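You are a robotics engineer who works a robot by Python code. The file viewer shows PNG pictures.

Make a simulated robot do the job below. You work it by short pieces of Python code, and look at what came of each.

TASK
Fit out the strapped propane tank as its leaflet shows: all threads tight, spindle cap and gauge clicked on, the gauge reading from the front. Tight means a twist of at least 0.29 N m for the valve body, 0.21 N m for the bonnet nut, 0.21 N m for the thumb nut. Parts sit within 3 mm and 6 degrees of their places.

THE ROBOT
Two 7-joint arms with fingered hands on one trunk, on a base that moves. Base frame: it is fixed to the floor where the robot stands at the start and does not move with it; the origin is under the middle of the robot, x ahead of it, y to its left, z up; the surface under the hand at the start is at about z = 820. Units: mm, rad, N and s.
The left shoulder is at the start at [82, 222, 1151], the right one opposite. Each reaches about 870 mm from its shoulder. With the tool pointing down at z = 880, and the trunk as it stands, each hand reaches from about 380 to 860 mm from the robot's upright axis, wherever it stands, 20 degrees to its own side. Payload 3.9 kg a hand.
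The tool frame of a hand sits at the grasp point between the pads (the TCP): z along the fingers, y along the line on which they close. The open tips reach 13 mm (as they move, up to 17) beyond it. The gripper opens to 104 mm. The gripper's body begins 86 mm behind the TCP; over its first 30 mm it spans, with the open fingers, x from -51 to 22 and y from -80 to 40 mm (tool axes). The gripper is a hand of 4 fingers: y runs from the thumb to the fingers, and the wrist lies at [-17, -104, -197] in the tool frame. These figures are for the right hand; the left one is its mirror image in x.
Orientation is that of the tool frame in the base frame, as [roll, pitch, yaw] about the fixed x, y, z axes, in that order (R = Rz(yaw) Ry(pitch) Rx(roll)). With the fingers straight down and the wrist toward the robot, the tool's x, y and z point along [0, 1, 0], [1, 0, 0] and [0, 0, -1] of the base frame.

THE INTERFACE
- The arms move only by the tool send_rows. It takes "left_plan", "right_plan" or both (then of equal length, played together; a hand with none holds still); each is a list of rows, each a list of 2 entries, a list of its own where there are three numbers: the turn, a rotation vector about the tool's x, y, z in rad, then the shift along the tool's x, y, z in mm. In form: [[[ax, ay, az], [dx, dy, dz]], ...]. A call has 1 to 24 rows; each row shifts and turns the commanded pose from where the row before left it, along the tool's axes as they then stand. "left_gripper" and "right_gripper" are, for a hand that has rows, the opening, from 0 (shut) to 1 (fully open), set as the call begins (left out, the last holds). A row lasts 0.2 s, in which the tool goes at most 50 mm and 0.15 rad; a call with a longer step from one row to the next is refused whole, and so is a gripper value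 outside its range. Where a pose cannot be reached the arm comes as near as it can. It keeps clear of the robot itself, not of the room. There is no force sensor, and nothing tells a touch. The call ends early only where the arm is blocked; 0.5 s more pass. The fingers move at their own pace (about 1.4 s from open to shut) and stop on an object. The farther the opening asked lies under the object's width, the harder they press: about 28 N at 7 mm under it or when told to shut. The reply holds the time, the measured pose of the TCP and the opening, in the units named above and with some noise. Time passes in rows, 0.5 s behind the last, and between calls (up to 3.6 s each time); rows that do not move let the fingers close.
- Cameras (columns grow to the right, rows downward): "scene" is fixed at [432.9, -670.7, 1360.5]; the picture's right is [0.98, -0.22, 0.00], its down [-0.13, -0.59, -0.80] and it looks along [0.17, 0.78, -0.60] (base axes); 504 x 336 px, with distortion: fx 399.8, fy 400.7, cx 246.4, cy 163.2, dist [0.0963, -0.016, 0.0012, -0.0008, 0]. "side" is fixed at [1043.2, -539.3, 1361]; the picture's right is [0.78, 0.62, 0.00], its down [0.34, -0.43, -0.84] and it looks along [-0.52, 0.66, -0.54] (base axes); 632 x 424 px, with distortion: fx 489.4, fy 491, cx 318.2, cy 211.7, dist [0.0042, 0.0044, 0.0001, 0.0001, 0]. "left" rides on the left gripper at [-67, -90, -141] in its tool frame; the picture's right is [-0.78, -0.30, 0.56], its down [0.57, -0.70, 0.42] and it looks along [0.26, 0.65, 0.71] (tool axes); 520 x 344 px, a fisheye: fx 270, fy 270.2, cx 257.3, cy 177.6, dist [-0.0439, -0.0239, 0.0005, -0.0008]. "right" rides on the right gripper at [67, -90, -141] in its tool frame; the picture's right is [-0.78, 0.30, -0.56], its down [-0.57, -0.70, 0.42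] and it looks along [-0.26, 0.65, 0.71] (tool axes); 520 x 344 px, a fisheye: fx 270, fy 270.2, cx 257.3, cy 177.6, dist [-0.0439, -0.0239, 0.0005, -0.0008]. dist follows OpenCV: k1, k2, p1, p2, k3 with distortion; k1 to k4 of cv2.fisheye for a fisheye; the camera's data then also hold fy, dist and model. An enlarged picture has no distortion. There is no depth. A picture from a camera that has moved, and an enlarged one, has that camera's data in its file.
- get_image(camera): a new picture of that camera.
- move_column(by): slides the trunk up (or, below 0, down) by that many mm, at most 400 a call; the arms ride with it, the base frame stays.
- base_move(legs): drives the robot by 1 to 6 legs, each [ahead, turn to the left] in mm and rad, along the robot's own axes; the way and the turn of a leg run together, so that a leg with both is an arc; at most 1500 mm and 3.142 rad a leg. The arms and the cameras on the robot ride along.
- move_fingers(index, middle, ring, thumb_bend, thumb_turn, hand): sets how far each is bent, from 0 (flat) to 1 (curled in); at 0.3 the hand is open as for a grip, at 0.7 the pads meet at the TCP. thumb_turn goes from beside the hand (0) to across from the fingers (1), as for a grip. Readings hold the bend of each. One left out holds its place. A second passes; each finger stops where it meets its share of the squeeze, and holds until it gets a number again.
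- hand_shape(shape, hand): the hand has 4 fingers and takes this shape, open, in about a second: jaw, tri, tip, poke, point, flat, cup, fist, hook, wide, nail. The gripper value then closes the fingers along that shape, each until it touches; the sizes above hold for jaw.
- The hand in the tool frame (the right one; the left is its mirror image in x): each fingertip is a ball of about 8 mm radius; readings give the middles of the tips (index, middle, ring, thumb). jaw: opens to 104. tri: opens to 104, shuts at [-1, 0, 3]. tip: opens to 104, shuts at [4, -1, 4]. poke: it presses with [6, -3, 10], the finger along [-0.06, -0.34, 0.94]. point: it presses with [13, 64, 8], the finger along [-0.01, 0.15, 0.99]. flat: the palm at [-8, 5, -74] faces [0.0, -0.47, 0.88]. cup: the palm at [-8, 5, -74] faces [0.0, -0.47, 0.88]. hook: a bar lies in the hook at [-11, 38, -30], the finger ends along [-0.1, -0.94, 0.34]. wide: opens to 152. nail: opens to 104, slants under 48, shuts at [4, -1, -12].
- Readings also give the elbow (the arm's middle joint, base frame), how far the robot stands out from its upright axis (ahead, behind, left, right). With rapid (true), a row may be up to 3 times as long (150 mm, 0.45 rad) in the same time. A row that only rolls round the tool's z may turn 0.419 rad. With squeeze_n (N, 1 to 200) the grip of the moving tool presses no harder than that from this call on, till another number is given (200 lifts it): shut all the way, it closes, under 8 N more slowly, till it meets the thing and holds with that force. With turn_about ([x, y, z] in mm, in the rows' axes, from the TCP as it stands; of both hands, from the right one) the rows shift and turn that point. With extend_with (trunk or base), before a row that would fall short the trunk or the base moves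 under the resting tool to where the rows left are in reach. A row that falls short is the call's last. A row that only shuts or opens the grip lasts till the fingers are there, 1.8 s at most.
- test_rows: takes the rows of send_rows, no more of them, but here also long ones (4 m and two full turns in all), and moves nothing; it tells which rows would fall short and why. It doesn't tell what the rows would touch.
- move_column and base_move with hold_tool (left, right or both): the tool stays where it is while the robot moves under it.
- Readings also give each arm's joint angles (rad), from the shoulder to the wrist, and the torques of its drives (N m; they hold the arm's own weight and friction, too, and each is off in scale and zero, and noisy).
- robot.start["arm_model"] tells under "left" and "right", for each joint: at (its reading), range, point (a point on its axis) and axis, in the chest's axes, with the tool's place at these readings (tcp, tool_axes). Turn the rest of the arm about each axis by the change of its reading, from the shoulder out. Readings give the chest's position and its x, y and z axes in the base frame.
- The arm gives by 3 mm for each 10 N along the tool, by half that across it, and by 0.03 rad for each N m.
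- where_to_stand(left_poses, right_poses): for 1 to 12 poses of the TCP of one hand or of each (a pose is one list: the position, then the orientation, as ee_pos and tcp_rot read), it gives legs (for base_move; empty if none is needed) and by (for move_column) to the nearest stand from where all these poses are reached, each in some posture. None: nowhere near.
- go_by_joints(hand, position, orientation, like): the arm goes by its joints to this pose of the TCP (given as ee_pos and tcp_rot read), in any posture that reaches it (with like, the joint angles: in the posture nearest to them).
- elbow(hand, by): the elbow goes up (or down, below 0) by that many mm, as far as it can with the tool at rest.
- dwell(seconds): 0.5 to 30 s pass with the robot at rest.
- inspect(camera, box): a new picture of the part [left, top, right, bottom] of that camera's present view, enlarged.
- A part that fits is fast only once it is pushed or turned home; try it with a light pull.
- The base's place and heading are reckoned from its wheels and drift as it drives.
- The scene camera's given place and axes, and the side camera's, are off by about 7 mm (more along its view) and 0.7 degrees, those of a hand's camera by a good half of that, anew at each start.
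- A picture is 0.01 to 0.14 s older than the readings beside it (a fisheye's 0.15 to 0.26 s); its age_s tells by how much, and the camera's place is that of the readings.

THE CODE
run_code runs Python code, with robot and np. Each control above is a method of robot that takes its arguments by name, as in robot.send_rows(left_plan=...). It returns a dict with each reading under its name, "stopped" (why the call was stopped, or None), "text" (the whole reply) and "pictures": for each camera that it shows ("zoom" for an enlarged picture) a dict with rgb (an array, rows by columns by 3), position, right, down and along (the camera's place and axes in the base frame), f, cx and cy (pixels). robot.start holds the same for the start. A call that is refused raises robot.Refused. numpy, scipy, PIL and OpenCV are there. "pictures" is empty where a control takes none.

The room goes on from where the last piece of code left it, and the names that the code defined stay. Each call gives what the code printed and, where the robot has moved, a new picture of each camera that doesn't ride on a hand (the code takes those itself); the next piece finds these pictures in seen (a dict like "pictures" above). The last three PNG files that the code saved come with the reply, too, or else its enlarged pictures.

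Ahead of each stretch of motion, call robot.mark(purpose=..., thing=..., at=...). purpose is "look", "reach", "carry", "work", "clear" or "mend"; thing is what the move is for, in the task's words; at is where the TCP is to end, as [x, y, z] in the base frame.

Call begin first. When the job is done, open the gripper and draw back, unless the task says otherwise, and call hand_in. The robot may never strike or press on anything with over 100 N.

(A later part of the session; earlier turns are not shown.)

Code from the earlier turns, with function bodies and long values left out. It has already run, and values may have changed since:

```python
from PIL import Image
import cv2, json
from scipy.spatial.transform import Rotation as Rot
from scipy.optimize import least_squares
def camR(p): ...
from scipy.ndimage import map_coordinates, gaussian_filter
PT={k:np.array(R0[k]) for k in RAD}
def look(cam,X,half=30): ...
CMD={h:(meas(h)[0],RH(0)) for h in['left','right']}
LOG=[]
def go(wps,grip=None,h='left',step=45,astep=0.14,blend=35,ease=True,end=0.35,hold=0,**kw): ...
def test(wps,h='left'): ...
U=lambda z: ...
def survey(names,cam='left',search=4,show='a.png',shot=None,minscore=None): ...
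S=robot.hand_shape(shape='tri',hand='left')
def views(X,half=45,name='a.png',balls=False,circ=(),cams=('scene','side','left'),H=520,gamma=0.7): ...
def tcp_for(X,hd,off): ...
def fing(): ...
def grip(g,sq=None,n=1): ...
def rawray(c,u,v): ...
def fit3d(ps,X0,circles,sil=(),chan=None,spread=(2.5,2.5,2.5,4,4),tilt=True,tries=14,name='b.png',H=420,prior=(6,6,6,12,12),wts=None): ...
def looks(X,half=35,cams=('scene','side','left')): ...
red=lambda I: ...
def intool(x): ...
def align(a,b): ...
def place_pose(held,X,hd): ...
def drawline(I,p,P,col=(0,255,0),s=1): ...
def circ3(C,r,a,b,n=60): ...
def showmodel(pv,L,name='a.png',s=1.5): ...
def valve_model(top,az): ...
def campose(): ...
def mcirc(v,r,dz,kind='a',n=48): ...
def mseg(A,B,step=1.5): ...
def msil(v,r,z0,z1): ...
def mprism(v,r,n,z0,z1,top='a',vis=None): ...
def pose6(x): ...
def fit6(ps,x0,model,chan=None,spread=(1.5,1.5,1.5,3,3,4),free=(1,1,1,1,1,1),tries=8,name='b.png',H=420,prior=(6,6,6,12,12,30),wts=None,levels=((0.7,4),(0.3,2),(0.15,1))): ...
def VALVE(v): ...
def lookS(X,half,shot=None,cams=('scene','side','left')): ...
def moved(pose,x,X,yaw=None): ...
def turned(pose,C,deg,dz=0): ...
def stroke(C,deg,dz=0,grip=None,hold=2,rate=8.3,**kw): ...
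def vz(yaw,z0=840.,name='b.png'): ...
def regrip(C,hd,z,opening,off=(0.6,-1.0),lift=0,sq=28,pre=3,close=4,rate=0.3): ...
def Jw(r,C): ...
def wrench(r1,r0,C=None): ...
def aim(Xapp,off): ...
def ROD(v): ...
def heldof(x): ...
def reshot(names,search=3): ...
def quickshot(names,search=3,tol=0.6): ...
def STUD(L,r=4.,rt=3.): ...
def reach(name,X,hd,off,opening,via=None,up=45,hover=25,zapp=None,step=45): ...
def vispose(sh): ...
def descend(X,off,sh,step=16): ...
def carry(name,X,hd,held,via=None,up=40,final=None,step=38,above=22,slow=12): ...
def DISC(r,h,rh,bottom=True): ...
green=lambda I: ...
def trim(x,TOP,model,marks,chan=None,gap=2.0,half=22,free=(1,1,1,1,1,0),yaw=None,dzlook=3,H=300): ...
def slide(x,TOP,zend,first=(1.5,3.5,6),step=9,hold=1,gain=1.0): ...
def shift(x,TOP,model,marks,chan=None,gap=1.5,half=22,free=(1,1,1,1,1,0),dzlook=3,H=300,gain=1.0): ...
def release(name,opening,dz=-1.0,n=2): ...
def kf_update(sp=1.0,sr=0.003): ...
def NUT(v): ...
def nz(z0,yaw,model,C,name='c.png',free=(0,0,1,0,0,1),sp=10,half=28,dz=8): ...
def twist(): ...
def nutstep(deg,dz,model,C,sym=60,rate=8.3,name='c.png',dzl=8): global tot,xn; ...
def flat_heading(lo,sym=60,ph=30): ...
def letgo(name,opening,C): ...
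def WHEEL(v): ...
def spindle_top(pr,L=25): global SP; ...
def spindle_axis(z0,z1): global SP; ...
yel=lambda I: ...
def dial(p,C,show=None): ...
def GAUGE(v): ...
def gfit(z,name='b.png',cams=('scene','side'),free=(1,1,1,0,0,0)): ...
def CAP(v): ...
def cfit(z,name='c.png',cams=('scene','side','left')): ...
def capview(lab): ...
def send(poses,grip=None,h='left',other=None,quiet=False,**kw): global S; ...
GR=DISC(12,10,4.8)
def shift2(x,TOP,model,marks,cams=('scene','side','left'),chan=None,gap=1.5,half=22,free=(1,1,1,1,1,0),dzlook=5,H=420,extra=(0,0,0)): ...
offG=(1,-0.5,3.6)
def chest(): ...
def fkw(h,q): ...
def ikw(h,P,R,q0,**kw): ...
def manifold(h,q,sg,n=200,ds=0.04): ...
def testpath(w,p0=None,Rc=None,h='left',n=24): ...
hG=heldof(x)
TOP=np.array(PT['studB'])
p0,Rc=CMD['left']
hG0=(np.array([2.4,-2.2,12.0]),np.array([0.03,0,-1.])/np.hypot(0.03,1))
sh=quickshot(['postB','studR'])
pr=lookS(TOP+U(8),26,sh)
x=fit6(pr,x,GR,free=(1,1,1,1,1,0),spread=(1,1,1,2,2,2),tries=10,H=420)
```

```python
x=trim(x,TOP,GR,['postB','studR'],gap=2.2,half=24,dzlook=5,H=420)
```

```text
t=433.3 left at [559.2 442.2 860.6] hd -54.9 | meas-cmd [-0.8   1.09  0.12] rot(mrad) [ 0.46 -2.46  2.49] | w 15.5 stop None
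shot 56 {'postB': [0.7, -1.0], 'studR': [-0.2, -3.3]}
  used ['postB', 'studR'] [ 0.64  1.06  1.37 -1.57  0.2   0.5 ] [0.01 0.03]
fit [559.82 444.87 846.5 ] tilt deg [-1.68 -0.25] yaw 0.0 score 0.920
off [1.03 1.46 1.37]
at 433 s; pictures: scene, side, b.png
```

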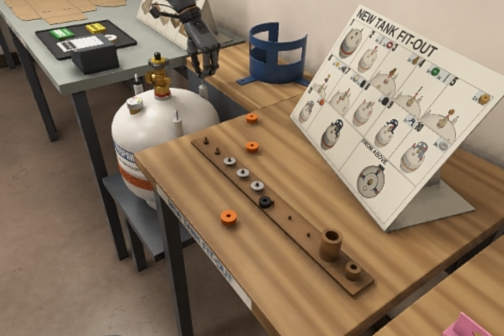

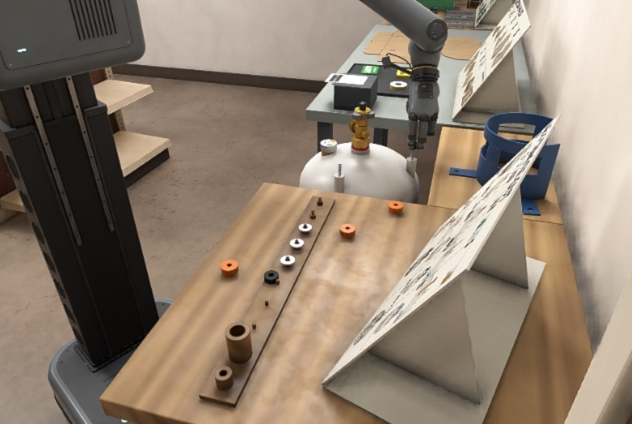

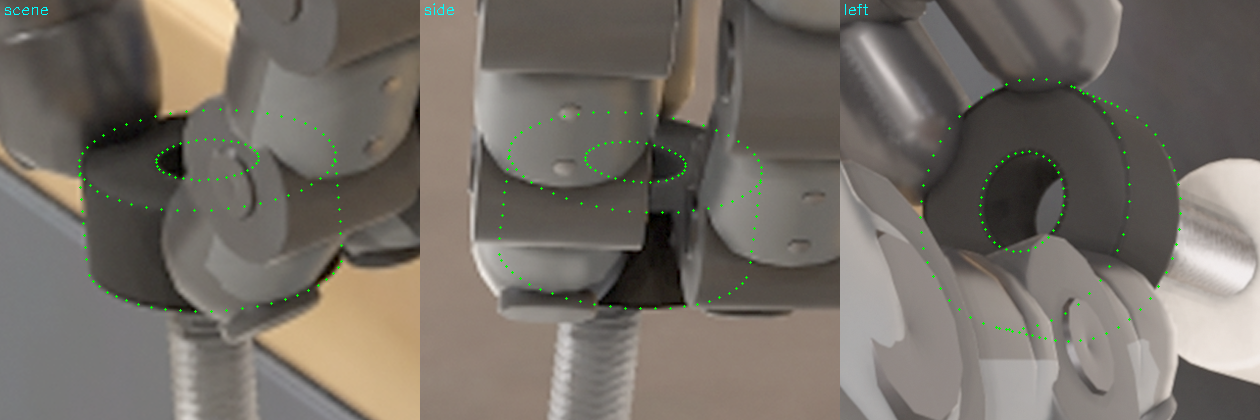

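```python
p0,Rc=CMD['left']; d=np.r_[0.8*(TOP-x[:3])[:2],0]
send([(p0+d-U(z),Rc) for z in (0.3,2.0,5,8.5,8.5)]); fing()
pr=looks(TOP-U(2),24)
x=fit6(pr,np.r_[TOP-U(7),0,0,0],GR,free=(1,1,1,1,1,0),spread=(1,1,3,2,2,2),tries=10,H=420); print('off',x[:3]-TOP)
```

```text
t=434.4 left at [559.2 439.1 851.3] hd -54.9 | meas-cmd [ 0.02 -0.83 -0.68] rot(mrad) [ 0.46 -2.46  2.49] | w 15.5 stop None
bend [0.66, 0.67, 1.0, 0.63, 1.0] tips [[-8.6, 13.5, 2.7], [11.2, 11.9, 4.5], [29.9, -5.2, -63.0], [0.5, -19.0, 3.0]] w 15.5 tq [10.47, 15.86, 7.22, -2.61, -0.07, 0.08, -0.09]
fit [559.54 442.25 838.3 ] tilt deg [-0.35 -0.01] yaw 0.0 score 0.887
off [ 0.75 -1.15 -6.83]
at 434 s; pictures: scene, side, b.png
```

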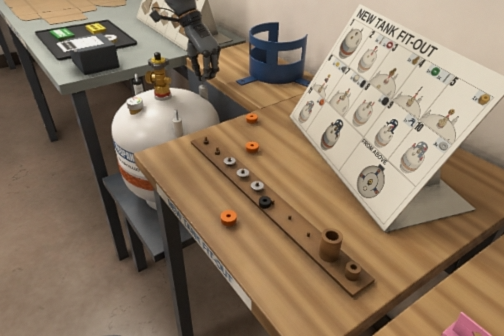

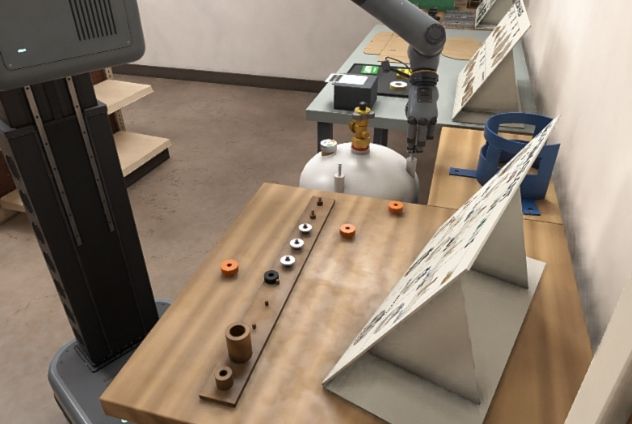

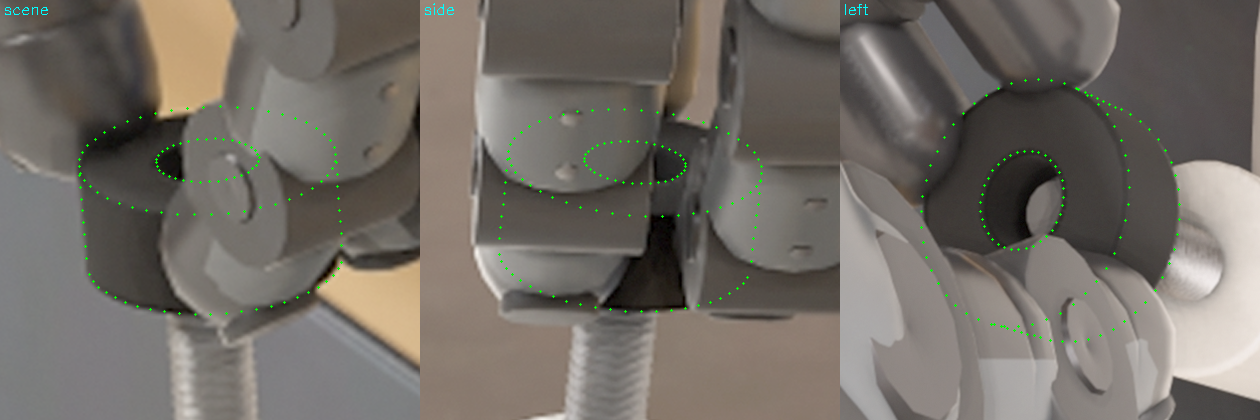

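```python
p0,Rc=CMD['left']; L=838.2-814.9; d=np.array([-0.3,0.6,0])
send([(p0+d-U(L*f),Rc) for f in (0.25,0.6,0.88,1)]); fing()
pr=looks(np.r_[TOP[:2],820],24)
x=fit6(pr,np.r_[TOP[:2],815,0,0,0],GR,free=(1,1,1,1,1,0),spread=(1,1,2,2,2,2),tries=10,H=400); print('off',x[:3]-TOP)
G1=np.array(PT['g1']); PG=tcp_for(G1,-110,offG); p0,Rc=CMD['left']
w=[(p0+U(60),Rc,25),((590,200,925),-80,80),(PG+U(65),-110,35),(PG+U(25),-110)]
print(testpath(w+[(PG,-110)]))
```

```text
t=435.7 left at [559.1 440.5 829. ] hd -54.9 | meas-cmd [ 0.22 -0.03  0.32] rot(mrad) [ 0.46 -2.46  2.49] | w 15.2 stop None
bend [0.66, 0.67, 1.0, 0.63, 1.0] tips [[-8.6, 13.5, 2.7], [11.2, 11.9, 4.5], [29.9, -5.2, -63.0], [0.5, -19.0, 3.0]] w 15.2 tq [9.18, 15.76, 6.23, -3.13, -0.39, 0.08, -0.08]
fit [556.86 442.54 816.85] tilt deg [2.58 1.2 ] yaw 0.0 score 0.861
off [ -1.93  -0.87 -28.28]
every row is in reach
at 436 s; pictures: scene, side, b.png
```

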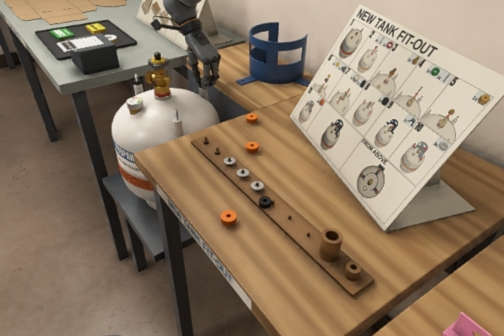

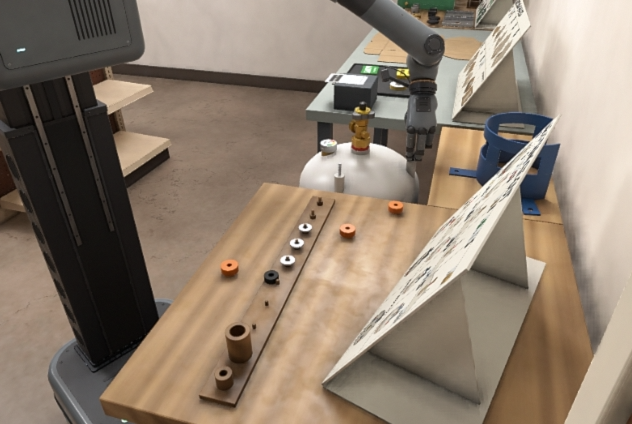

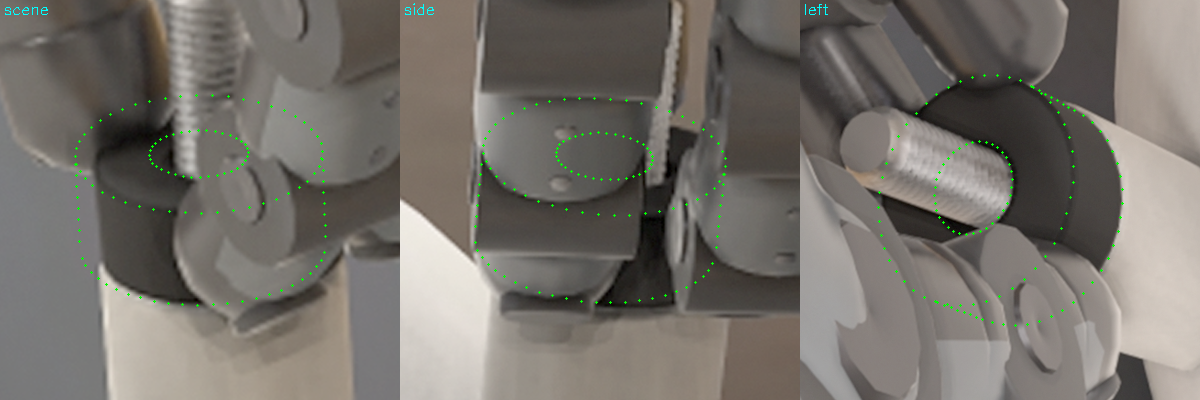

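```python
release('grommet',0.33,dz=-0.5,n=2)
robot.mark(purpose='reach',thing='grommet',at=list(PG))
go(w,hold=2); kf_update(); fing(); print(S['left_joint angles'],S['left_elbow'])
sh=quickshot(['g1','w3','w2','tn3'])
print(vispose(sh)[0])
views(G1,45,balls=True,H=450);
```

```text
t=441.2 left at [ 604.7 -104.4  867.5] hd -109.7 | meas-cmd [ 2.13 -0.32  0.68] rot(mrad) [3.8  2.88 5.06] | w 34.3 stop None
bend [0.57, 0.57, 0.95, 0.57, 1.0] tips [[-10.0, 25.1, 4.8], [11.3, 25.1, 4.2], [30.1, -6.5, -54.3], [0.2, -25.3, 2.9]] w 34.3 tq [17.35, 4.4, 10.25, 1.49, -0.35, 0.44, 0.02]
[1.047, 0.845, -1.271, 1.553, 1.906, -0.979, -1.136] [422.1, 222.7, 1186.7]
shot 57 {'g1': [-1.1, 0.2], 'w3': [-1.1, 0.3], 'w2': [-1.1, 0.3], 'tn3': [-1.3, 0.1]}
  used ['g1', 'w3', 'w2', 'tn3'] [-0.63  0.66  0.49 -0.99 -0.78  0.24] [0.02 0.06 0.04 0.05]
[ 604.2  -103.36  867.  ]
at 441 s; pictures: scene, side, a.png
```

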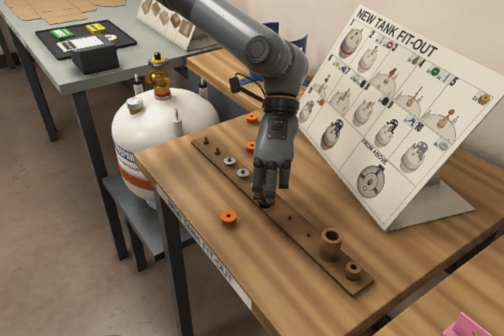

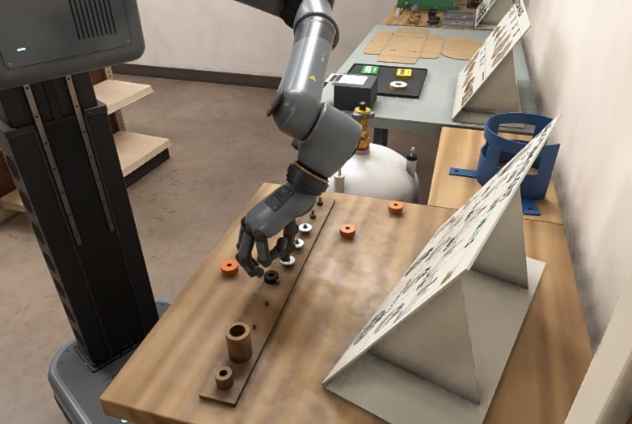

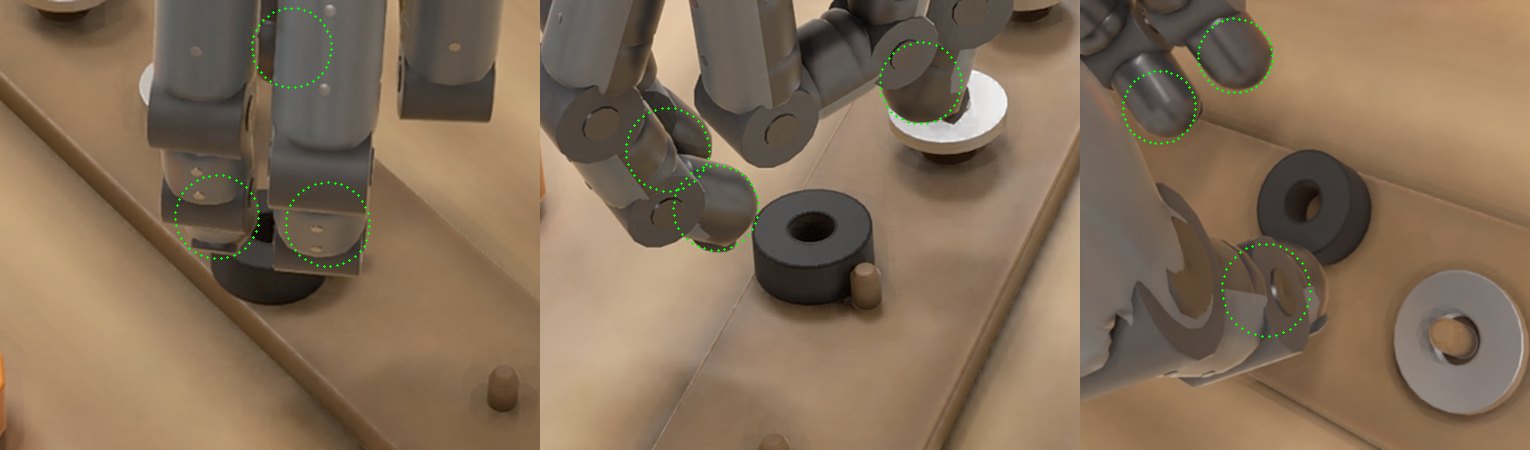

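```python
descend(G1-U(1.5),offG,sh); grip(0,7); print(S['left_ee_pos'])
pr=looks(G1-U(4),24)
x=fit6(pr,np.r_[G1-U(10),0,0,0],GR,free=(1,1,1,1,1,0),spread=(1,1,1,2,2,2),tries=8,H=400); hG=heldof(x); print(hG)
TOP=np.array(PT['studR']); p0,Rc=CMD['left']
for hd in(-20,-10,0,10):
    P,R=place_pose(hG,TOP+U(4),hd)
    w=[(p0+U(45),Rc,25),((540,90,915),-110+(hd+110)*0.6,80),(P+U(30),R,22),(P,R),(P-U(35),R)]
    print(hd,testpath(w))
```

```text
vis [ 604.2  -103.35  867.  ] d [ -1.62  -0.74 -26.68]
t=443.8 left at [ 602.3 -104.2  840.2] hd -109.7 | meas-cmd [ 0.08  0.6  -0.08] rot(mrad) [5.4  1.66 3.39] | w 16.6 stop None
bend [0.65, 0.64, 0.96, 0.63, 1.0] tips [[-8.2, 15.0, 2.6], [11.2, 15.0, 3.4], [29.9, -8.3, -56.3], [0.1, -16.8, 3.2]] w 16.6 tq [16.09, 4.8, 9.35, 1.81, -0.16, 0.32, -0.03]
[602.3, -104.2, 840.2]
fit [ 603.92 -105.4   828.02] tilt deg [ 1.4  -3.43] yaw 0.0 score 0.709
(array([ 2.67, -0.26, 12.81]), array([-0.05,  0.04, -1.  ]))
-20 every row is in reach
-10 every row is in reach
0 every row is in reach
10 every row is in reach
at 444 s; pictures: scene, side, b.png
```

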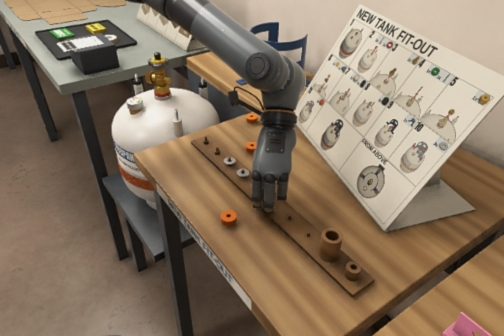

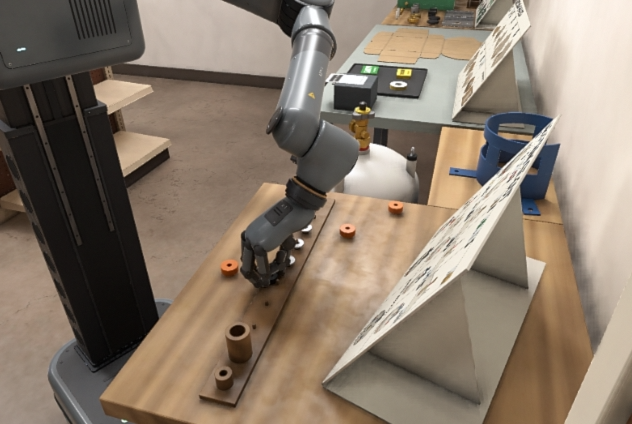

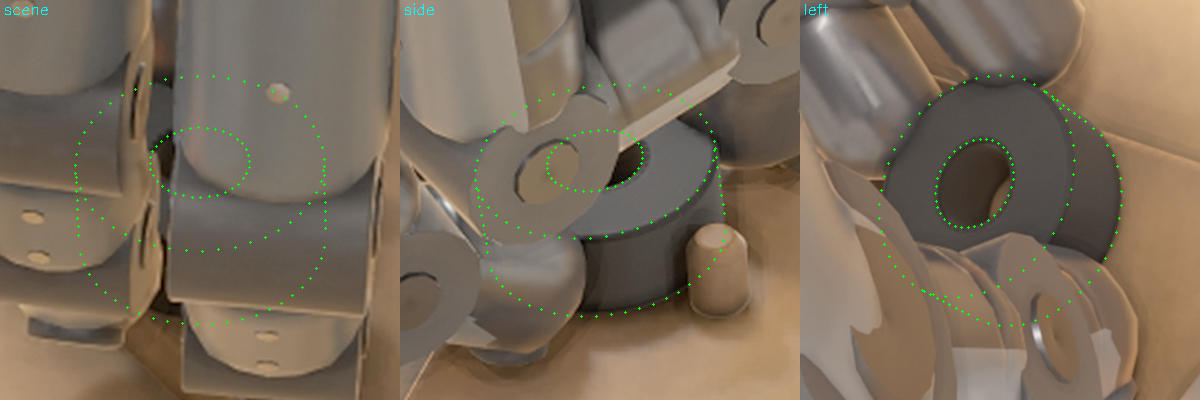

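```python
hG0=(np.array([2.6,-0.8,12.5]),np.array([-0.02,0,-1.])/np.hypot(0.02,1))
carry('grommet',TOP+U(5),-5,hG0,via=[((540,90,915),-50,80)],up=45,final=TOP+U(-18),above=28)
sh=quickshot(['postR','studB']); pr=lookS(TOP+U(8),26,sh)
x=fit6(pr,np.r_[TOP+U(5),0,0,0],GR,free=(1,1,1,1,1,0),spread=(2,2,2,2,2,2),tries=14,H=420); print('off',x[:3]-TOP, heldof(x))
```

```text
t=448.7 left at [468.1 266.2 862.5] hd -5.1 | meas-cmd [-0.29 -0.95 -0.16] rot(mrad) [-4.75  3.02 -2.59] | w 12.6 stop None
bend [0.65, 0.64, 1.0, 0.65, 1.0] tips [[-8.1, 14.5, 4.7], [10.9, 16.5, 4.3], [29.6, -5.1, -64.0], [0.1, -16.8, 3.2]] w 12.6 tq [5.58, 12.02, 6.35, -0.25, 0.2, -0.53, -0.01]
[0.518, 1.979, -1.595, 2.025, -1.058, -0.192, 2.791]
shot 58 {'postR': [-1.8, -1.1], 'studB': [3.0, 1.6]}
  used ['postR', 'studB'] [ -1.94   0.16   3.21  -0.73  -0.36 -14.16] [0.07 0.05]
fit [467.68 271.02 848.38] tilt deg [-0.61  1.54] yaw 0.0 score 1.305
off [-0.11  1.46  3.27] (array([ 4.11,  1.78, 13.14]), array([-0.01,  0.02, -1.  ]))
at 449 s; pictures: scene, side, b.png
```

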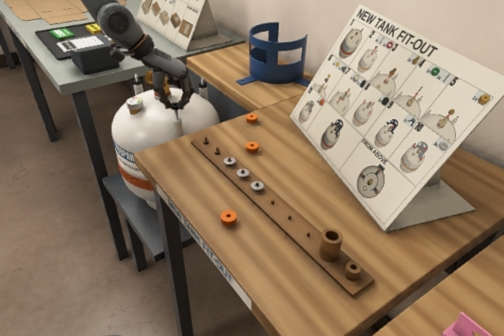

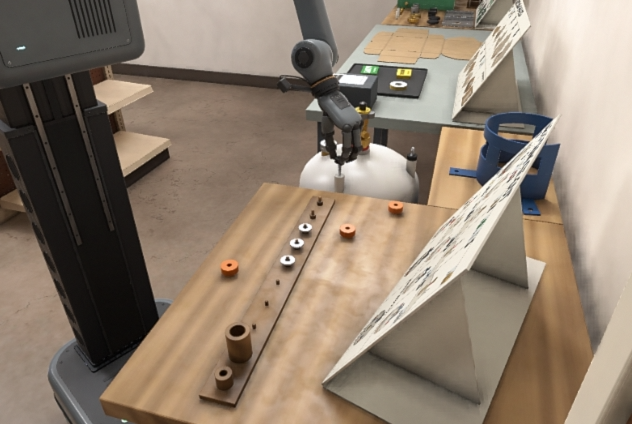

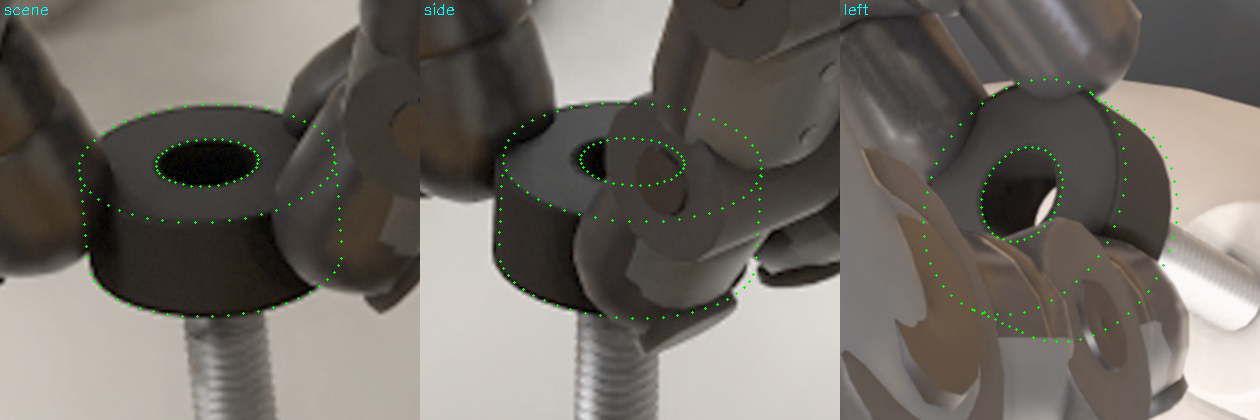

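```python
sh=quickshot(['postR']); pr=lookS(TOP+U(8),26,sh)
x=fit6(pr,x,GR,free=(1,1,1,1,1,0),spread=(1,1,1,2,2,2),tries=10,H=420); print('off',x[:3]-TOP, heldof(x))
p0,Rc=CMD['left']; print(test([(p0-U(z),Rc) for z in(10,20,30,36)]))
```

```text
shot 59 {'postR': [-1.8, -1.1]}
  used ['postR'] [-1.35 -0.63  0.21  0.79 -1.07  0.17] [0.02]
fit [467.6  270.38 848.73] tilt deg [-0.81  1.04] yaw 0.0 score 1.318
off [-0.19  0.82  3.62] (array([ 3.46,  1.75, 12.8 ]), array([-0.01,  0.02, -1.  ]))
every row is in reach
left fingertips at the last pose, as now bent (base frame): [[482.0, 258.0, 824.0], [485.0, 277.0, 823.0], [467.0, 299.0, 891.0], [451.0, 268.0, 824.0]]
at 449 s; pictures: scene, side, b.png
```

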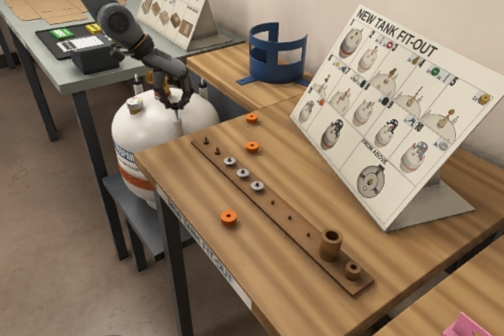

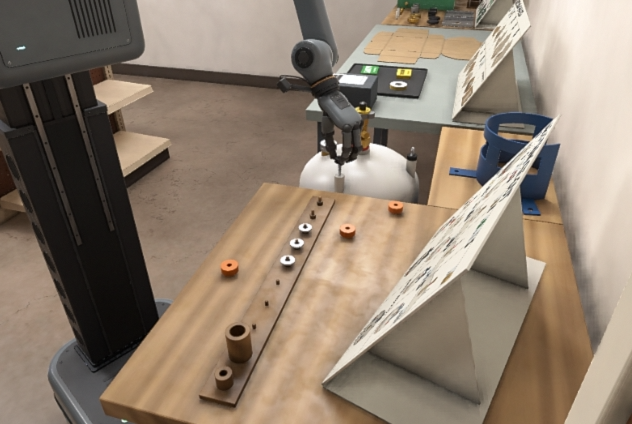

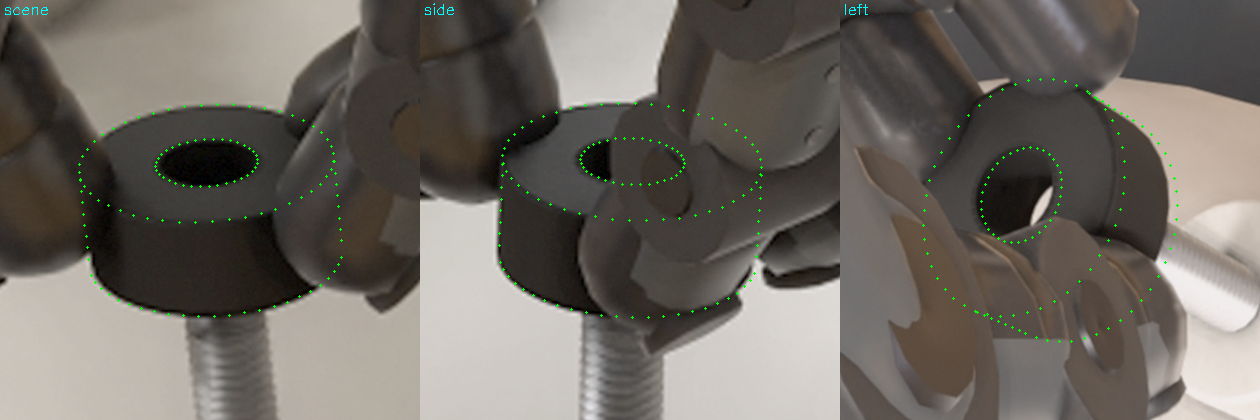

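```python
p0,Rc=CMD['left']; d=np.r_[0.8*(TOP-x[:3])[:2],0]
send([(p0+d-U(z),Rc) for z in (1.5,3.8,7,10.5)]); fing()
pr=looks(TOP-U(2),24,('scene','side'))
x=fit6(pr,np.r_[TOP-U(7),0,0,0],GR,free=(1,1,1,1,1,0),spread=(1,1,3,2,2,2),tries=10,H=420); print('off',x[:3]-TOP)
```

```text
t=449.8 left at [467.9 264.3 853.4] hd -5.1 | meas-cmd [-0.52 -1.86  1.28] rot(mrad) [-5.83  2.43 -2.15] | w 13.1 stop None
bend [0.65, 0.64, 1.0, 0.65, 1.0] tips [[-8.4, 14.1, 4.4], [11.2, 15.0, 3.3], [29.6, -5.1, -64.0], [0.1, -16.8, 3.2]] w 13.1 tq [5.51, 11.93, 5.55, -0.47, 0.21, -0.64, -0.04]
fit [468.56 269.38 839.77] tilt deg [-0.11  1.12] yaw 0.0 score 1.170
off [ 0.77 -0.18 -5.34]
at 450 s; pictures: scene, side, b.png
```

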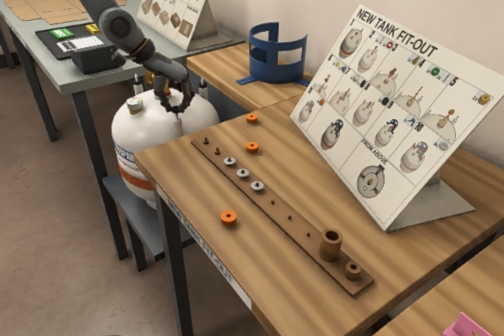

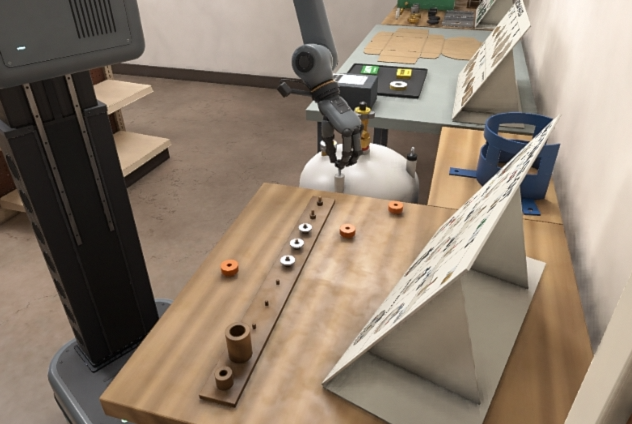

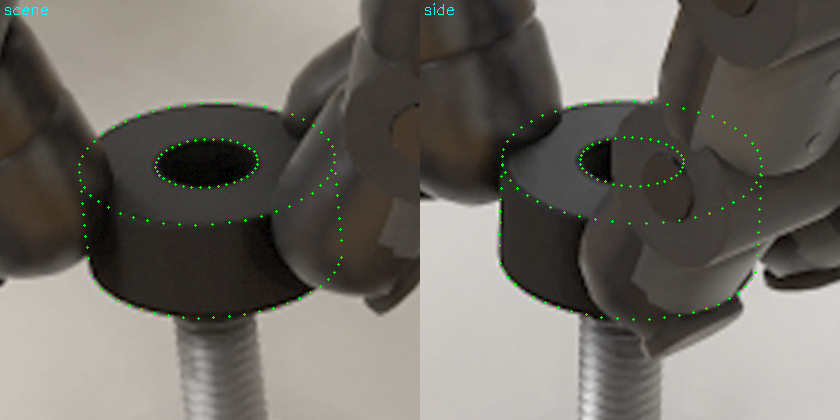

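```python
p0,Rc=CMD['left']; L=839.7-814.9; d=np.array([-0.4,0.2,0])
send([(p0+d-U(L*f),Rc) for f in (0.25,0.6,0.88,1)]); fing()
pr=looks(np.r_[TOP[:2],820],24,('scene','side'))
x=fit6(pr,np.r_[TOP[:2],815,0,0,0],GR,free=(1,1,1,1,1,0),spread=(1,1,2,2,2,2),tries=10,H=400); print('off',x[:3]-TOP)
CC=np.array([799,486,875.])
pc_=looks(CC,150,('scene','side'))
for c,p in pc_.items(): print(c,p['rgb'].shape)
Image.fromarray(np.hstack([cv2.resize((255*(p['rgb']/255.)**0.7).astype(np.uint8),(int(p['rgb'].shape[1]*800/p['rgb'].shape[0]),800),interpolation=cv2.INTER_CUBIC)[:,:980] for p in pc_.values()])).save('a.png')
```

```text
t=451.0 left at [467.1 266.  828.6] hd -5.1 | meas-cmd [-0.92 -0.36  1.28] rot(mrad) [-5.83  2.43 -2.15] | w 15.4 stop None
bend [0.66, 0.64, 1.0, 0.64, 1.0] tips [[-7.9, 15.1, 2.8], [11.2, 15.0, 3.3], [29.6, -5.1, -64.0], [0.1, -16.8, 3.2]] w 15.4 tq [6.28, 12.29, 6.04, -0.1, 0.17, -0.56, -0.11]
fit [468.49 269.45 815.73] tilt deg [-4.25  0.97] yaw 0.0 score 0.763
off [  0.7   -0.11 -29.38]
scene (332, 504, 3)
side (421, 632, 3)
at 451 s; pictures: scene, side, b.png, a.png
```

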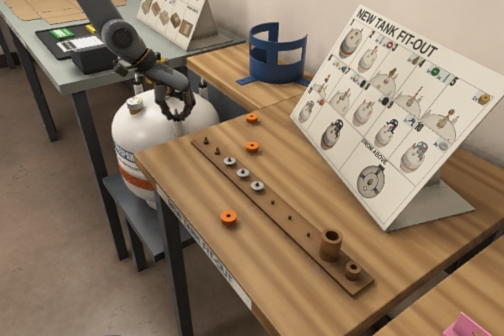

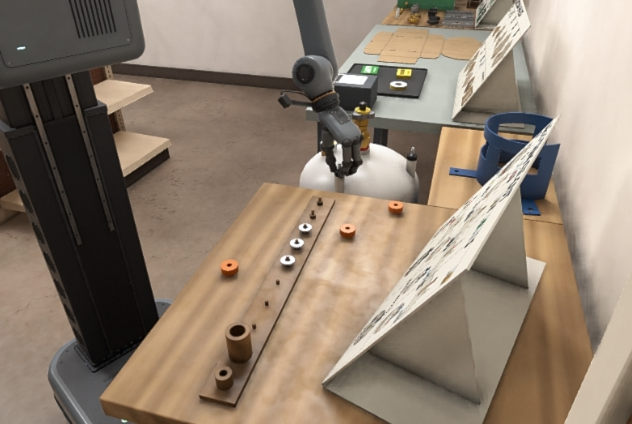

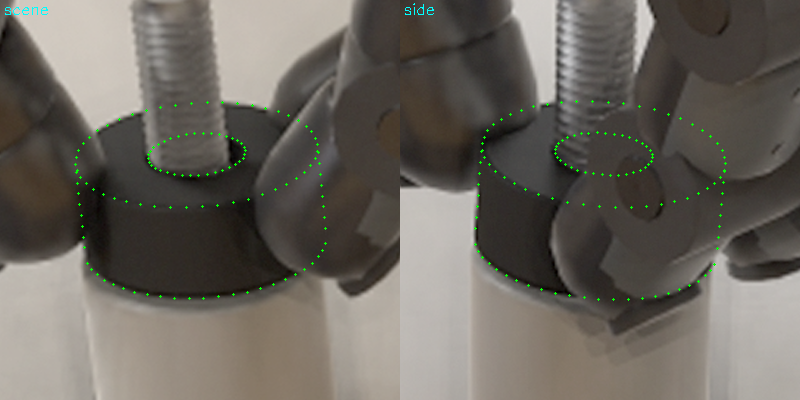

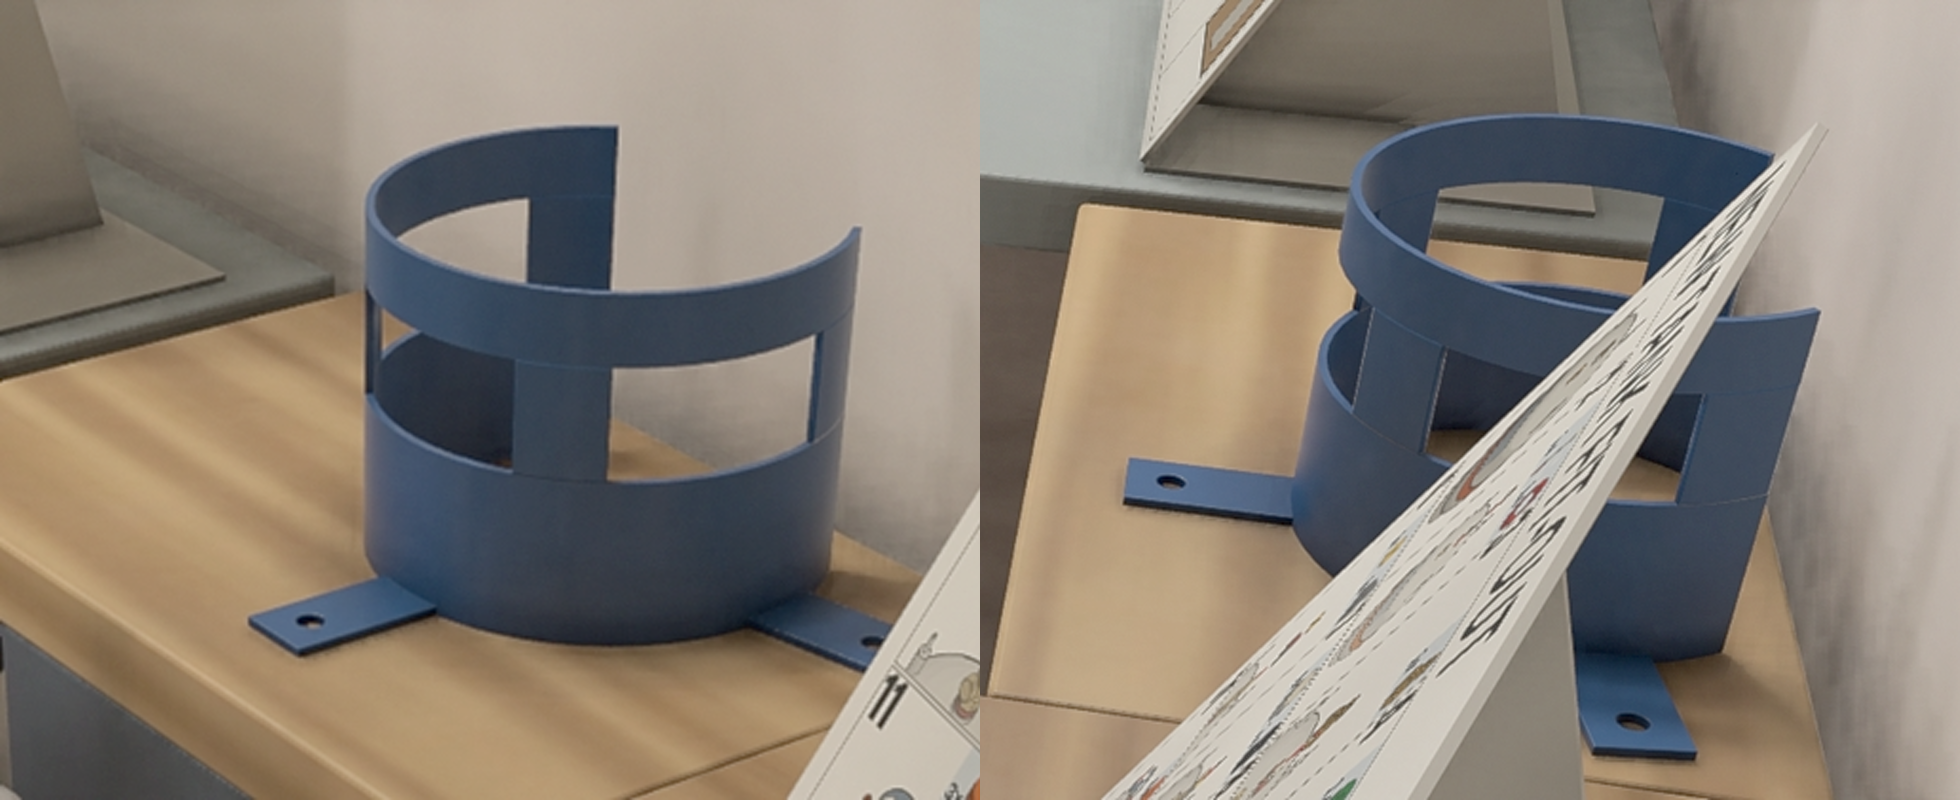

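```python
def rayof(p,u,v):
    d=camR(p)@np.array([(u-p['cx'])/p['f'],(v-p['cy'])/p['f'],1.]); return np.array(p['position'],float),d/np.linalg.norm(d)
def cross2(rs):
    A=sum(np.eye(3)-np.outer(d,d) for o,d in rs); b=sum((np.eye(3)-np.outer(d,d))@o for o,d in rs); X=np.linalg.solve(A,b); return X,max(np.linalg.norm(np.cross(X-o,d)) for o,d in rs)
s1=800/332; s2=800/421
def t2(a,b): return cross2([rayof(pc_['scene'],(a[0]+.5)/s1-.5,(a[1]+.5)/s1-.5),rayof(pc_['side'],(b[0]-980+.5)/s2-.5,(b[1]+.5)/s2-.5)])
F={'nearTop':((861,229),(1819,311)),'farTop':((618,127),(1772,153)),'tabA':((249,620),(1129,459)),'tabB':((300,651),(1124,497)),'ch1':((310,621),(1171,482)),'ch2':((872,641),(1633,721)),
   'winTR':((823,333),(1706,395)),'winBR':((815,441),(1681,504)),'pilTL':((516,360),(1373,307)),'pilTR':((611,367),(1446,346)),'pilBL':((515,472),(1354,416)),'pilBR':((608,481),(1424,452)),'farWin':((528,198),(1663,201))}
for k,(a,b) in F.items():
    X,e=t2(a,b); r=X[:2]-[799,486]; print(k,X.round(1),round(e,1),'R %.1f az %.1f'%(np.hypot(*r),(np.degrees(np.arctan2(r[1],r[0]))-202.3+180)%360-180))
```

```text
nearTop [872.  444.6 945.2] 0.2 R 83.9 az 128.1
farTop [821.5 565.9 945.4] 0.4 R 83.0 az -128.1
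tabA [657.7 444.5 823.2] 0.4 R 147.3 az -5.9
tabB [669.7 415.3 823.9] 0.4 R 147.4 az 6.4
ch1 [678.  436.8 823.9] 0.1 R 130.7 az -0.2
ch2 [864.5 378.8 823.8] 0.2 R 125.6 az 99.1
winTR [851.7 418.6 920.1] 0.2 R 85.5 az 105.7
winBR [852.8 420.  881. ] 0.0 R 85.2 az 106.9
pilTL [744.  416.7 920.2] 0.0 R 88.5 az 29.2
pilTR [773.5 405.2 919.4] 0.3 R 84.7 az 50.2
pilBL [745.  416.8 880.5] 0.4 R 87.8 az 29.7
pilBR [774.  404.5 880.5] 0.3 R 85.3 az 50.7
farWin [789.6 569.4 919.3] 0.8 R 84.0 az -105.9
at 451 s; pictures: none, as the robot has not moved
```

```python
from scipy.ndimage import map_coordinates
CP=dict(Ro=85.,Ri=81.,H=125.,h1=60.,h2=100.,A=128.,a3=106.,a2=51.,a1=30.,T=4.,TL=146.,TW=16.,RH=129.3,rh=5.,at=100.)
def col_edges(c,step=3.):
    """sample points and tangents; x toward the collar's back tab, origin at the middle of the underside"""
    P=[];T=[];K=[]
    def arc(r,z,a0,a1,n,k):
        a=np.radians(np.linspace(a0,a1,n+2)[1:-1]); P.append(np.c_[r*np.cos(a),r*np.sin(a),0*a+z]); T.append(np.c_[-np.sin(a),np.cos(a),0*a]); K.extend([k]*n)
    def seg(A,B,n,k):
        A=np.array(A,float);B=np.array(B,float); t=np.linspace(0,1,n+2)[1:-1,None]; P.append(A+t*(B-A)); T.append(np.tile((B-A)/np.linalg.norm(B-A),(n,1))); K.extend([k]*n)
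    pol=lambda r,a,z:[r*np.cos(np.radians(a)),r*np.sin(np.radians(a)),z]
    for r,k in((c['Ro'],'o'),(c['Ri'],'i')):
        arc(r,c['H'],-c['A'],c['A'],70,k); 
        for s in(-1,1): arc(r,0,s*14,s*86,16,k); arc(r,0,s*114,s*c['A'],3,k)
        for a0,a1,n in((-c['a1'],c['a1'],14),(c['a2'],c['a3'],14),(-c['a3'],-c['a2'],14)):
            for z in(c['h1'],c['h2']): arc(r,z,a0,a1,n,k)
            for a in(a0,a1): seg(pol(r,a,c['h1']),pol(r,a,c['h2']),7,k)
        for s in(-1,1): seg(pol(r,s*c['A'],0),pol(r,s*c['A'],c['H']),20,k)
    for j,at in enumerate((0,c['at'],-c['at'])):
        n0=len(P); Rz_=Rot.from_euler('z',at,degrees=True).as_matrix()
        for z in(0,c['T']):
            for s in(-1,1): seg([c['Ro']+3,s*c['TW'],z],[c['TL'],s*c['TW'],z],14,'t')
            seg([c['TL'],-c['TW'],z],[c['TL'],c['TW'],z],10,'t')
        a=np.linspace(0,2*np.pi,16,endpoint=False); P.append(np.c_[c['RH']+c['rh']*np.cos(a),c['rh']*np.sin(a),0*a+c['T']]); T.append(np.c_[-np.sin(a),np.cos(a),0*a]); K.extend(['h']*16)
        for i in range(n0,len(P)): P[i]=P[i]@Rz_.T; T[i]=T[i]@Rz_.T
    return np.vstack(P),np.vstack(T),np.array(K)
def col_inside(c,Q,m=0.4):
    r=np.hypot(Q[...,0],Q[...,1]); a=np.abs(np.degrees(np.arctan2(Q[...,1],Q[...,0]))); z=Q[...,2]; md=np.degrees(m/83)
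    w=(r<c['Ro']-m)&(r>c['Ri']+m)&(z>m)&(z<c['H']-m)&(a<c['A']-md)&~((z>c['h1']-m)&(z<c['h2']+m)&((a<c['a1']+md)|((a>c['a2']-md)&(a<c['a3']+md))))
    for at in(0,c['at']):
        u=r*np.cos(np.radians(a-at)); v=r*np.sin(np.radians(a-at))
        w|=(u>c['Ri'])&(u<c['TL']-m)&(np.abs(v)<c['TW']-m)&(z>m)&(z<c['T']-m)&(np.hypot(u-c['RH'],v)>c['rh']+m)
    return w
def col_vis(c,P,v):
    d=v-P; L=np.linalg.norm(d,axis=1,keepdims=True); d/=L; t=np.r_[np.arange(0.5,12,0.5),np.arange(12,300,1.2)]
    return ~(col_inside(c,P[:,None]+t[None,:,None]*d[:,None])&(t[None]<L)).any(1)
def colR(x): return Rot.from_rotvec([x[3]/100,x[4]/100,0]).as_matrix()@Rot.from_euler('z',x[5],degrees=True).as_matrix()
def blue(I): I=I.astype(float); return (I[...,2]-I[...,0])/(I.sum(-1)+30)
def pinproj(p,X):
    q=(X-p['position'])@camR(p); return q[:,:2]/np.maximum(q[:,2:],1)*p['f']+[p['cx'],p['cy']],q[:,2]
def col_fit(ps,x0,c,freec=(),freex=(1,1,1,1,1,1),searches=(5,2.5,1.2,0.8),kinds='oith',show='a.png',H=500,cols=3,mask=None,verbose=True,prior=(20,20,20,20,20,20)):
    """ps: list of undistorted pictures. x=[origin, tilt*100 (2), yaw deg]"""
    x=np.array(x0,float); x0=x.copy(); c=dict(c); fx=np.array(freex,bool); pre=[]
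    for p in ps:
        I=p['rgb'].astype(float); pre.append((gaussian_filter(np.sqrt(I+10),(0.8,0.8,0)),gaussian_filter(blue(I),0.8)))
    for sr in searches:
        P,T,K=col_edges(c); R=colR(x); W=P@R.T+x[:3]; obs=[]
        for p,(G,B) in zip(ps,pre):
            u,z=pinproj(p,W); h,w=B.shape; ok=(z>30)&(u[:,0]>6)&(u[:,0]<w-6)&(u[:,1]>6)&(u[:,1]<h-6)&np.isin(K,list(kinds)); idx=np.where(ok)[0]
            if len(idx)==0: obs.append(None); continue
            idx=idx[col_vis(c,P[idx],R.T@(p['position']-x[:3]))]
            if mask is not None: idx=idx[mask(p,W[idx])]
            t=pinproj(p,W[idx]+0.1*T[idx]@R.T)[0]-u[idx]; t/=np.linalg.norm(t,axis=1,keepdims=True); n=np.c_[-t[:,1],t[:,0]]; sc=p['f']/z[idx]
            # keep only outline points: the model is solid on one side only
            o=np.array(p['position'],float); side=[]
            for sg in(-1,1):
                uu=u[idx]+sg*n*sc[:,None]*1.0; d=np.c_[(uu-[p['cx'],p['cy']])/p['f'],np.ones(len(uu))]@camR(p).T
                tt=z[idx][:,None]+np.arange(-260,260,1.0)[None]; Q=(o+d[:,None]*tt[...,None]-x[:3])@R
                side.append((col_inside(c,Q,0)&(tt>0)).any(1))
            k=side[0]!=side[1]; sgn=np.where(side[0],1,-1)[k]; idx=idx[k]; n=n[k]*sgn[:,None]; t=t[k]; sc=sc[k]   # n points out of the collar
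            if len(idx)==0: obs.append(None); continue
            s=np.linspace(-sr,sr,41); e=np.maximum(0.35,1.2/sc)[:,None]
            def samp(M,off):
                v=0
                for a in(-1,0,1):
                    q=u[idx][:,None]+(s[None]+off)[...,None]*sc[:,None,None]*n[:,None]+(a*0.7*sc[:,None]*t)[:,None]; v=v+map_coordinates(M,[q[...,1],q[...,0]],order=1,mode='nearest')/3
                return v
            bi,bo=samp(B,-2*e),samp(B,2*e); g=np.sqrt(sum((samp(G[...,j],e)-samp(G[...,j],-e))**2 for j in range(3)))
            score=g*(bi>0.04)*(bi-bo>0.05)*np.exp(-0.3*(s/sr)**2); j=score.argmax(1); good=(score.max(1)>0.5)&(j>0)&(j<40)
            obs.append((idx[good],(u[idx]+s[j][:,None]*sc[:,None]*n)[good],n[good],sc[good]))
        def res(y,parts=False):
            xx=x.copy(); xx[fx]=y[:fx.sum()]; cc=dict(c); cc.update(zip(freec,y[fx.sum():])); W=(col_edges(cc)[0] if freec else P)@colR(xx).T+xx[:3]
            r=[((pinproj(p,W[o[0]])[0]-o[1])*o[2]).sum(1)/o[3] for p,o in zip(ps,obs) if o is not None]
            return r if parts else np.concatenate(r+[0.3*(xx-x0)/prior,[0.1*(cc[k]-CP[k]) for k in freec]])
        f=least_squares(res,np.r_[x[fx],[c[k] for k in freec]],loss='cauchy',f_scale=max(0.2,sr/5)); rr=res(f.x,True); x[fx]=f.x[:fx.sum()]; c.update(zip(freec,f.x[fx.sum():]))
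    if verbose: print('collar',x[:3],'tilt deg',np.degrees(x[3:5]/100),'yaw %.2f'%x[5],[(len(r),round(float(np.median(np.abs(r))),2)) for r in rr if len(r)])
    if show:
        P,T,K=col_edges(c); R=colR(x); W=P@R.T+x[:3]; ims=[]
        for p,o in zip(ps,obs):
            s=H/p['rgb'].shape[0]; I=cv2.resize((255*(p['rgb']/255.)**0.7).astype(np.uint8),None,fx=s,fy=s,interpolation=cv2.INTER_CUBIC); u,z=pinproj(p,W); vis=col_vis(c,P,R.T@(p['position']-x[:3]))&(z>30)
            for i in np.where(vis)[0]:
                if np.abs(u[i]).max()<5000: cv2.circle(I,tuple(np.round((u[i]+.5)*s-.5).astype(int).tolist()),1,(0,255,0) if o is not None and i in o[0] else (255,60,60),-1)
            ims.append(I)
        w=max(i.shape[1] for i in ims); ims=[np.pad(i,((0,0),(0,w-i.shape[1]),(0,0))) for i in ims]; ims+=[ims[0]*0]*(-len(ims)%cols if len(ims)>cols else 0)
        O=np.vstack([np.hstack(ims[i:i+cols]) for i in range(0,len(ims),cols)])
        if O.shape[1]>1950: O=cv2.resize(O,None,fx=1950/O.shape[1],fy=1950/O.shape[1],interpolation=cv2.INTER_AREA)
        Image.fromarray(O).save(show)
    return x,c
tiles=[look(c,X,h) for c in('scene','side') for X,h in(((790,470,915),75),((720,440,845),70),((840,410,850),70))]
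xc,c_=col_fit(tiles,[798,484.5,820.1,0,0,202.3],CP,freec=('Ro','Ri','H','h1','h2','A','a3','a2','a1','T','TL','TW','RH','rh','at'),freex=(1,1,0,0,0,1),H=430); print({k:round(v,1) for k,v in c_.items()})
```

```text
collar [796.25 485.36 820.1 ] tilt deg [0. 0.] yaw 202.42 [(219, 0.08), (90, 0.07), (89, 0.12), (163, 0.11), (85, 0.08), (72, 0.12)]
{'Ro': np.float64(85.7), 'Ri': np.float64(83.3), 'H': np.float64(125.1), 'h1': np.float64(58.9), 'h2': np.float64(100.1), 'A': np.float64(130.1), 'a3': np.float64(108.1), 'a2': np.float64(52.2), 'a1': np.float64(29.9), 'T': np.float64(4.3), 'TL': np.float64(143.8), 'TW': np.float64(15.0), 'RH': np.float64(128.9), 'rh': np.float64(5.2), 'at': np.float64(100.2)}
at 451 s; pictures: a.png
```

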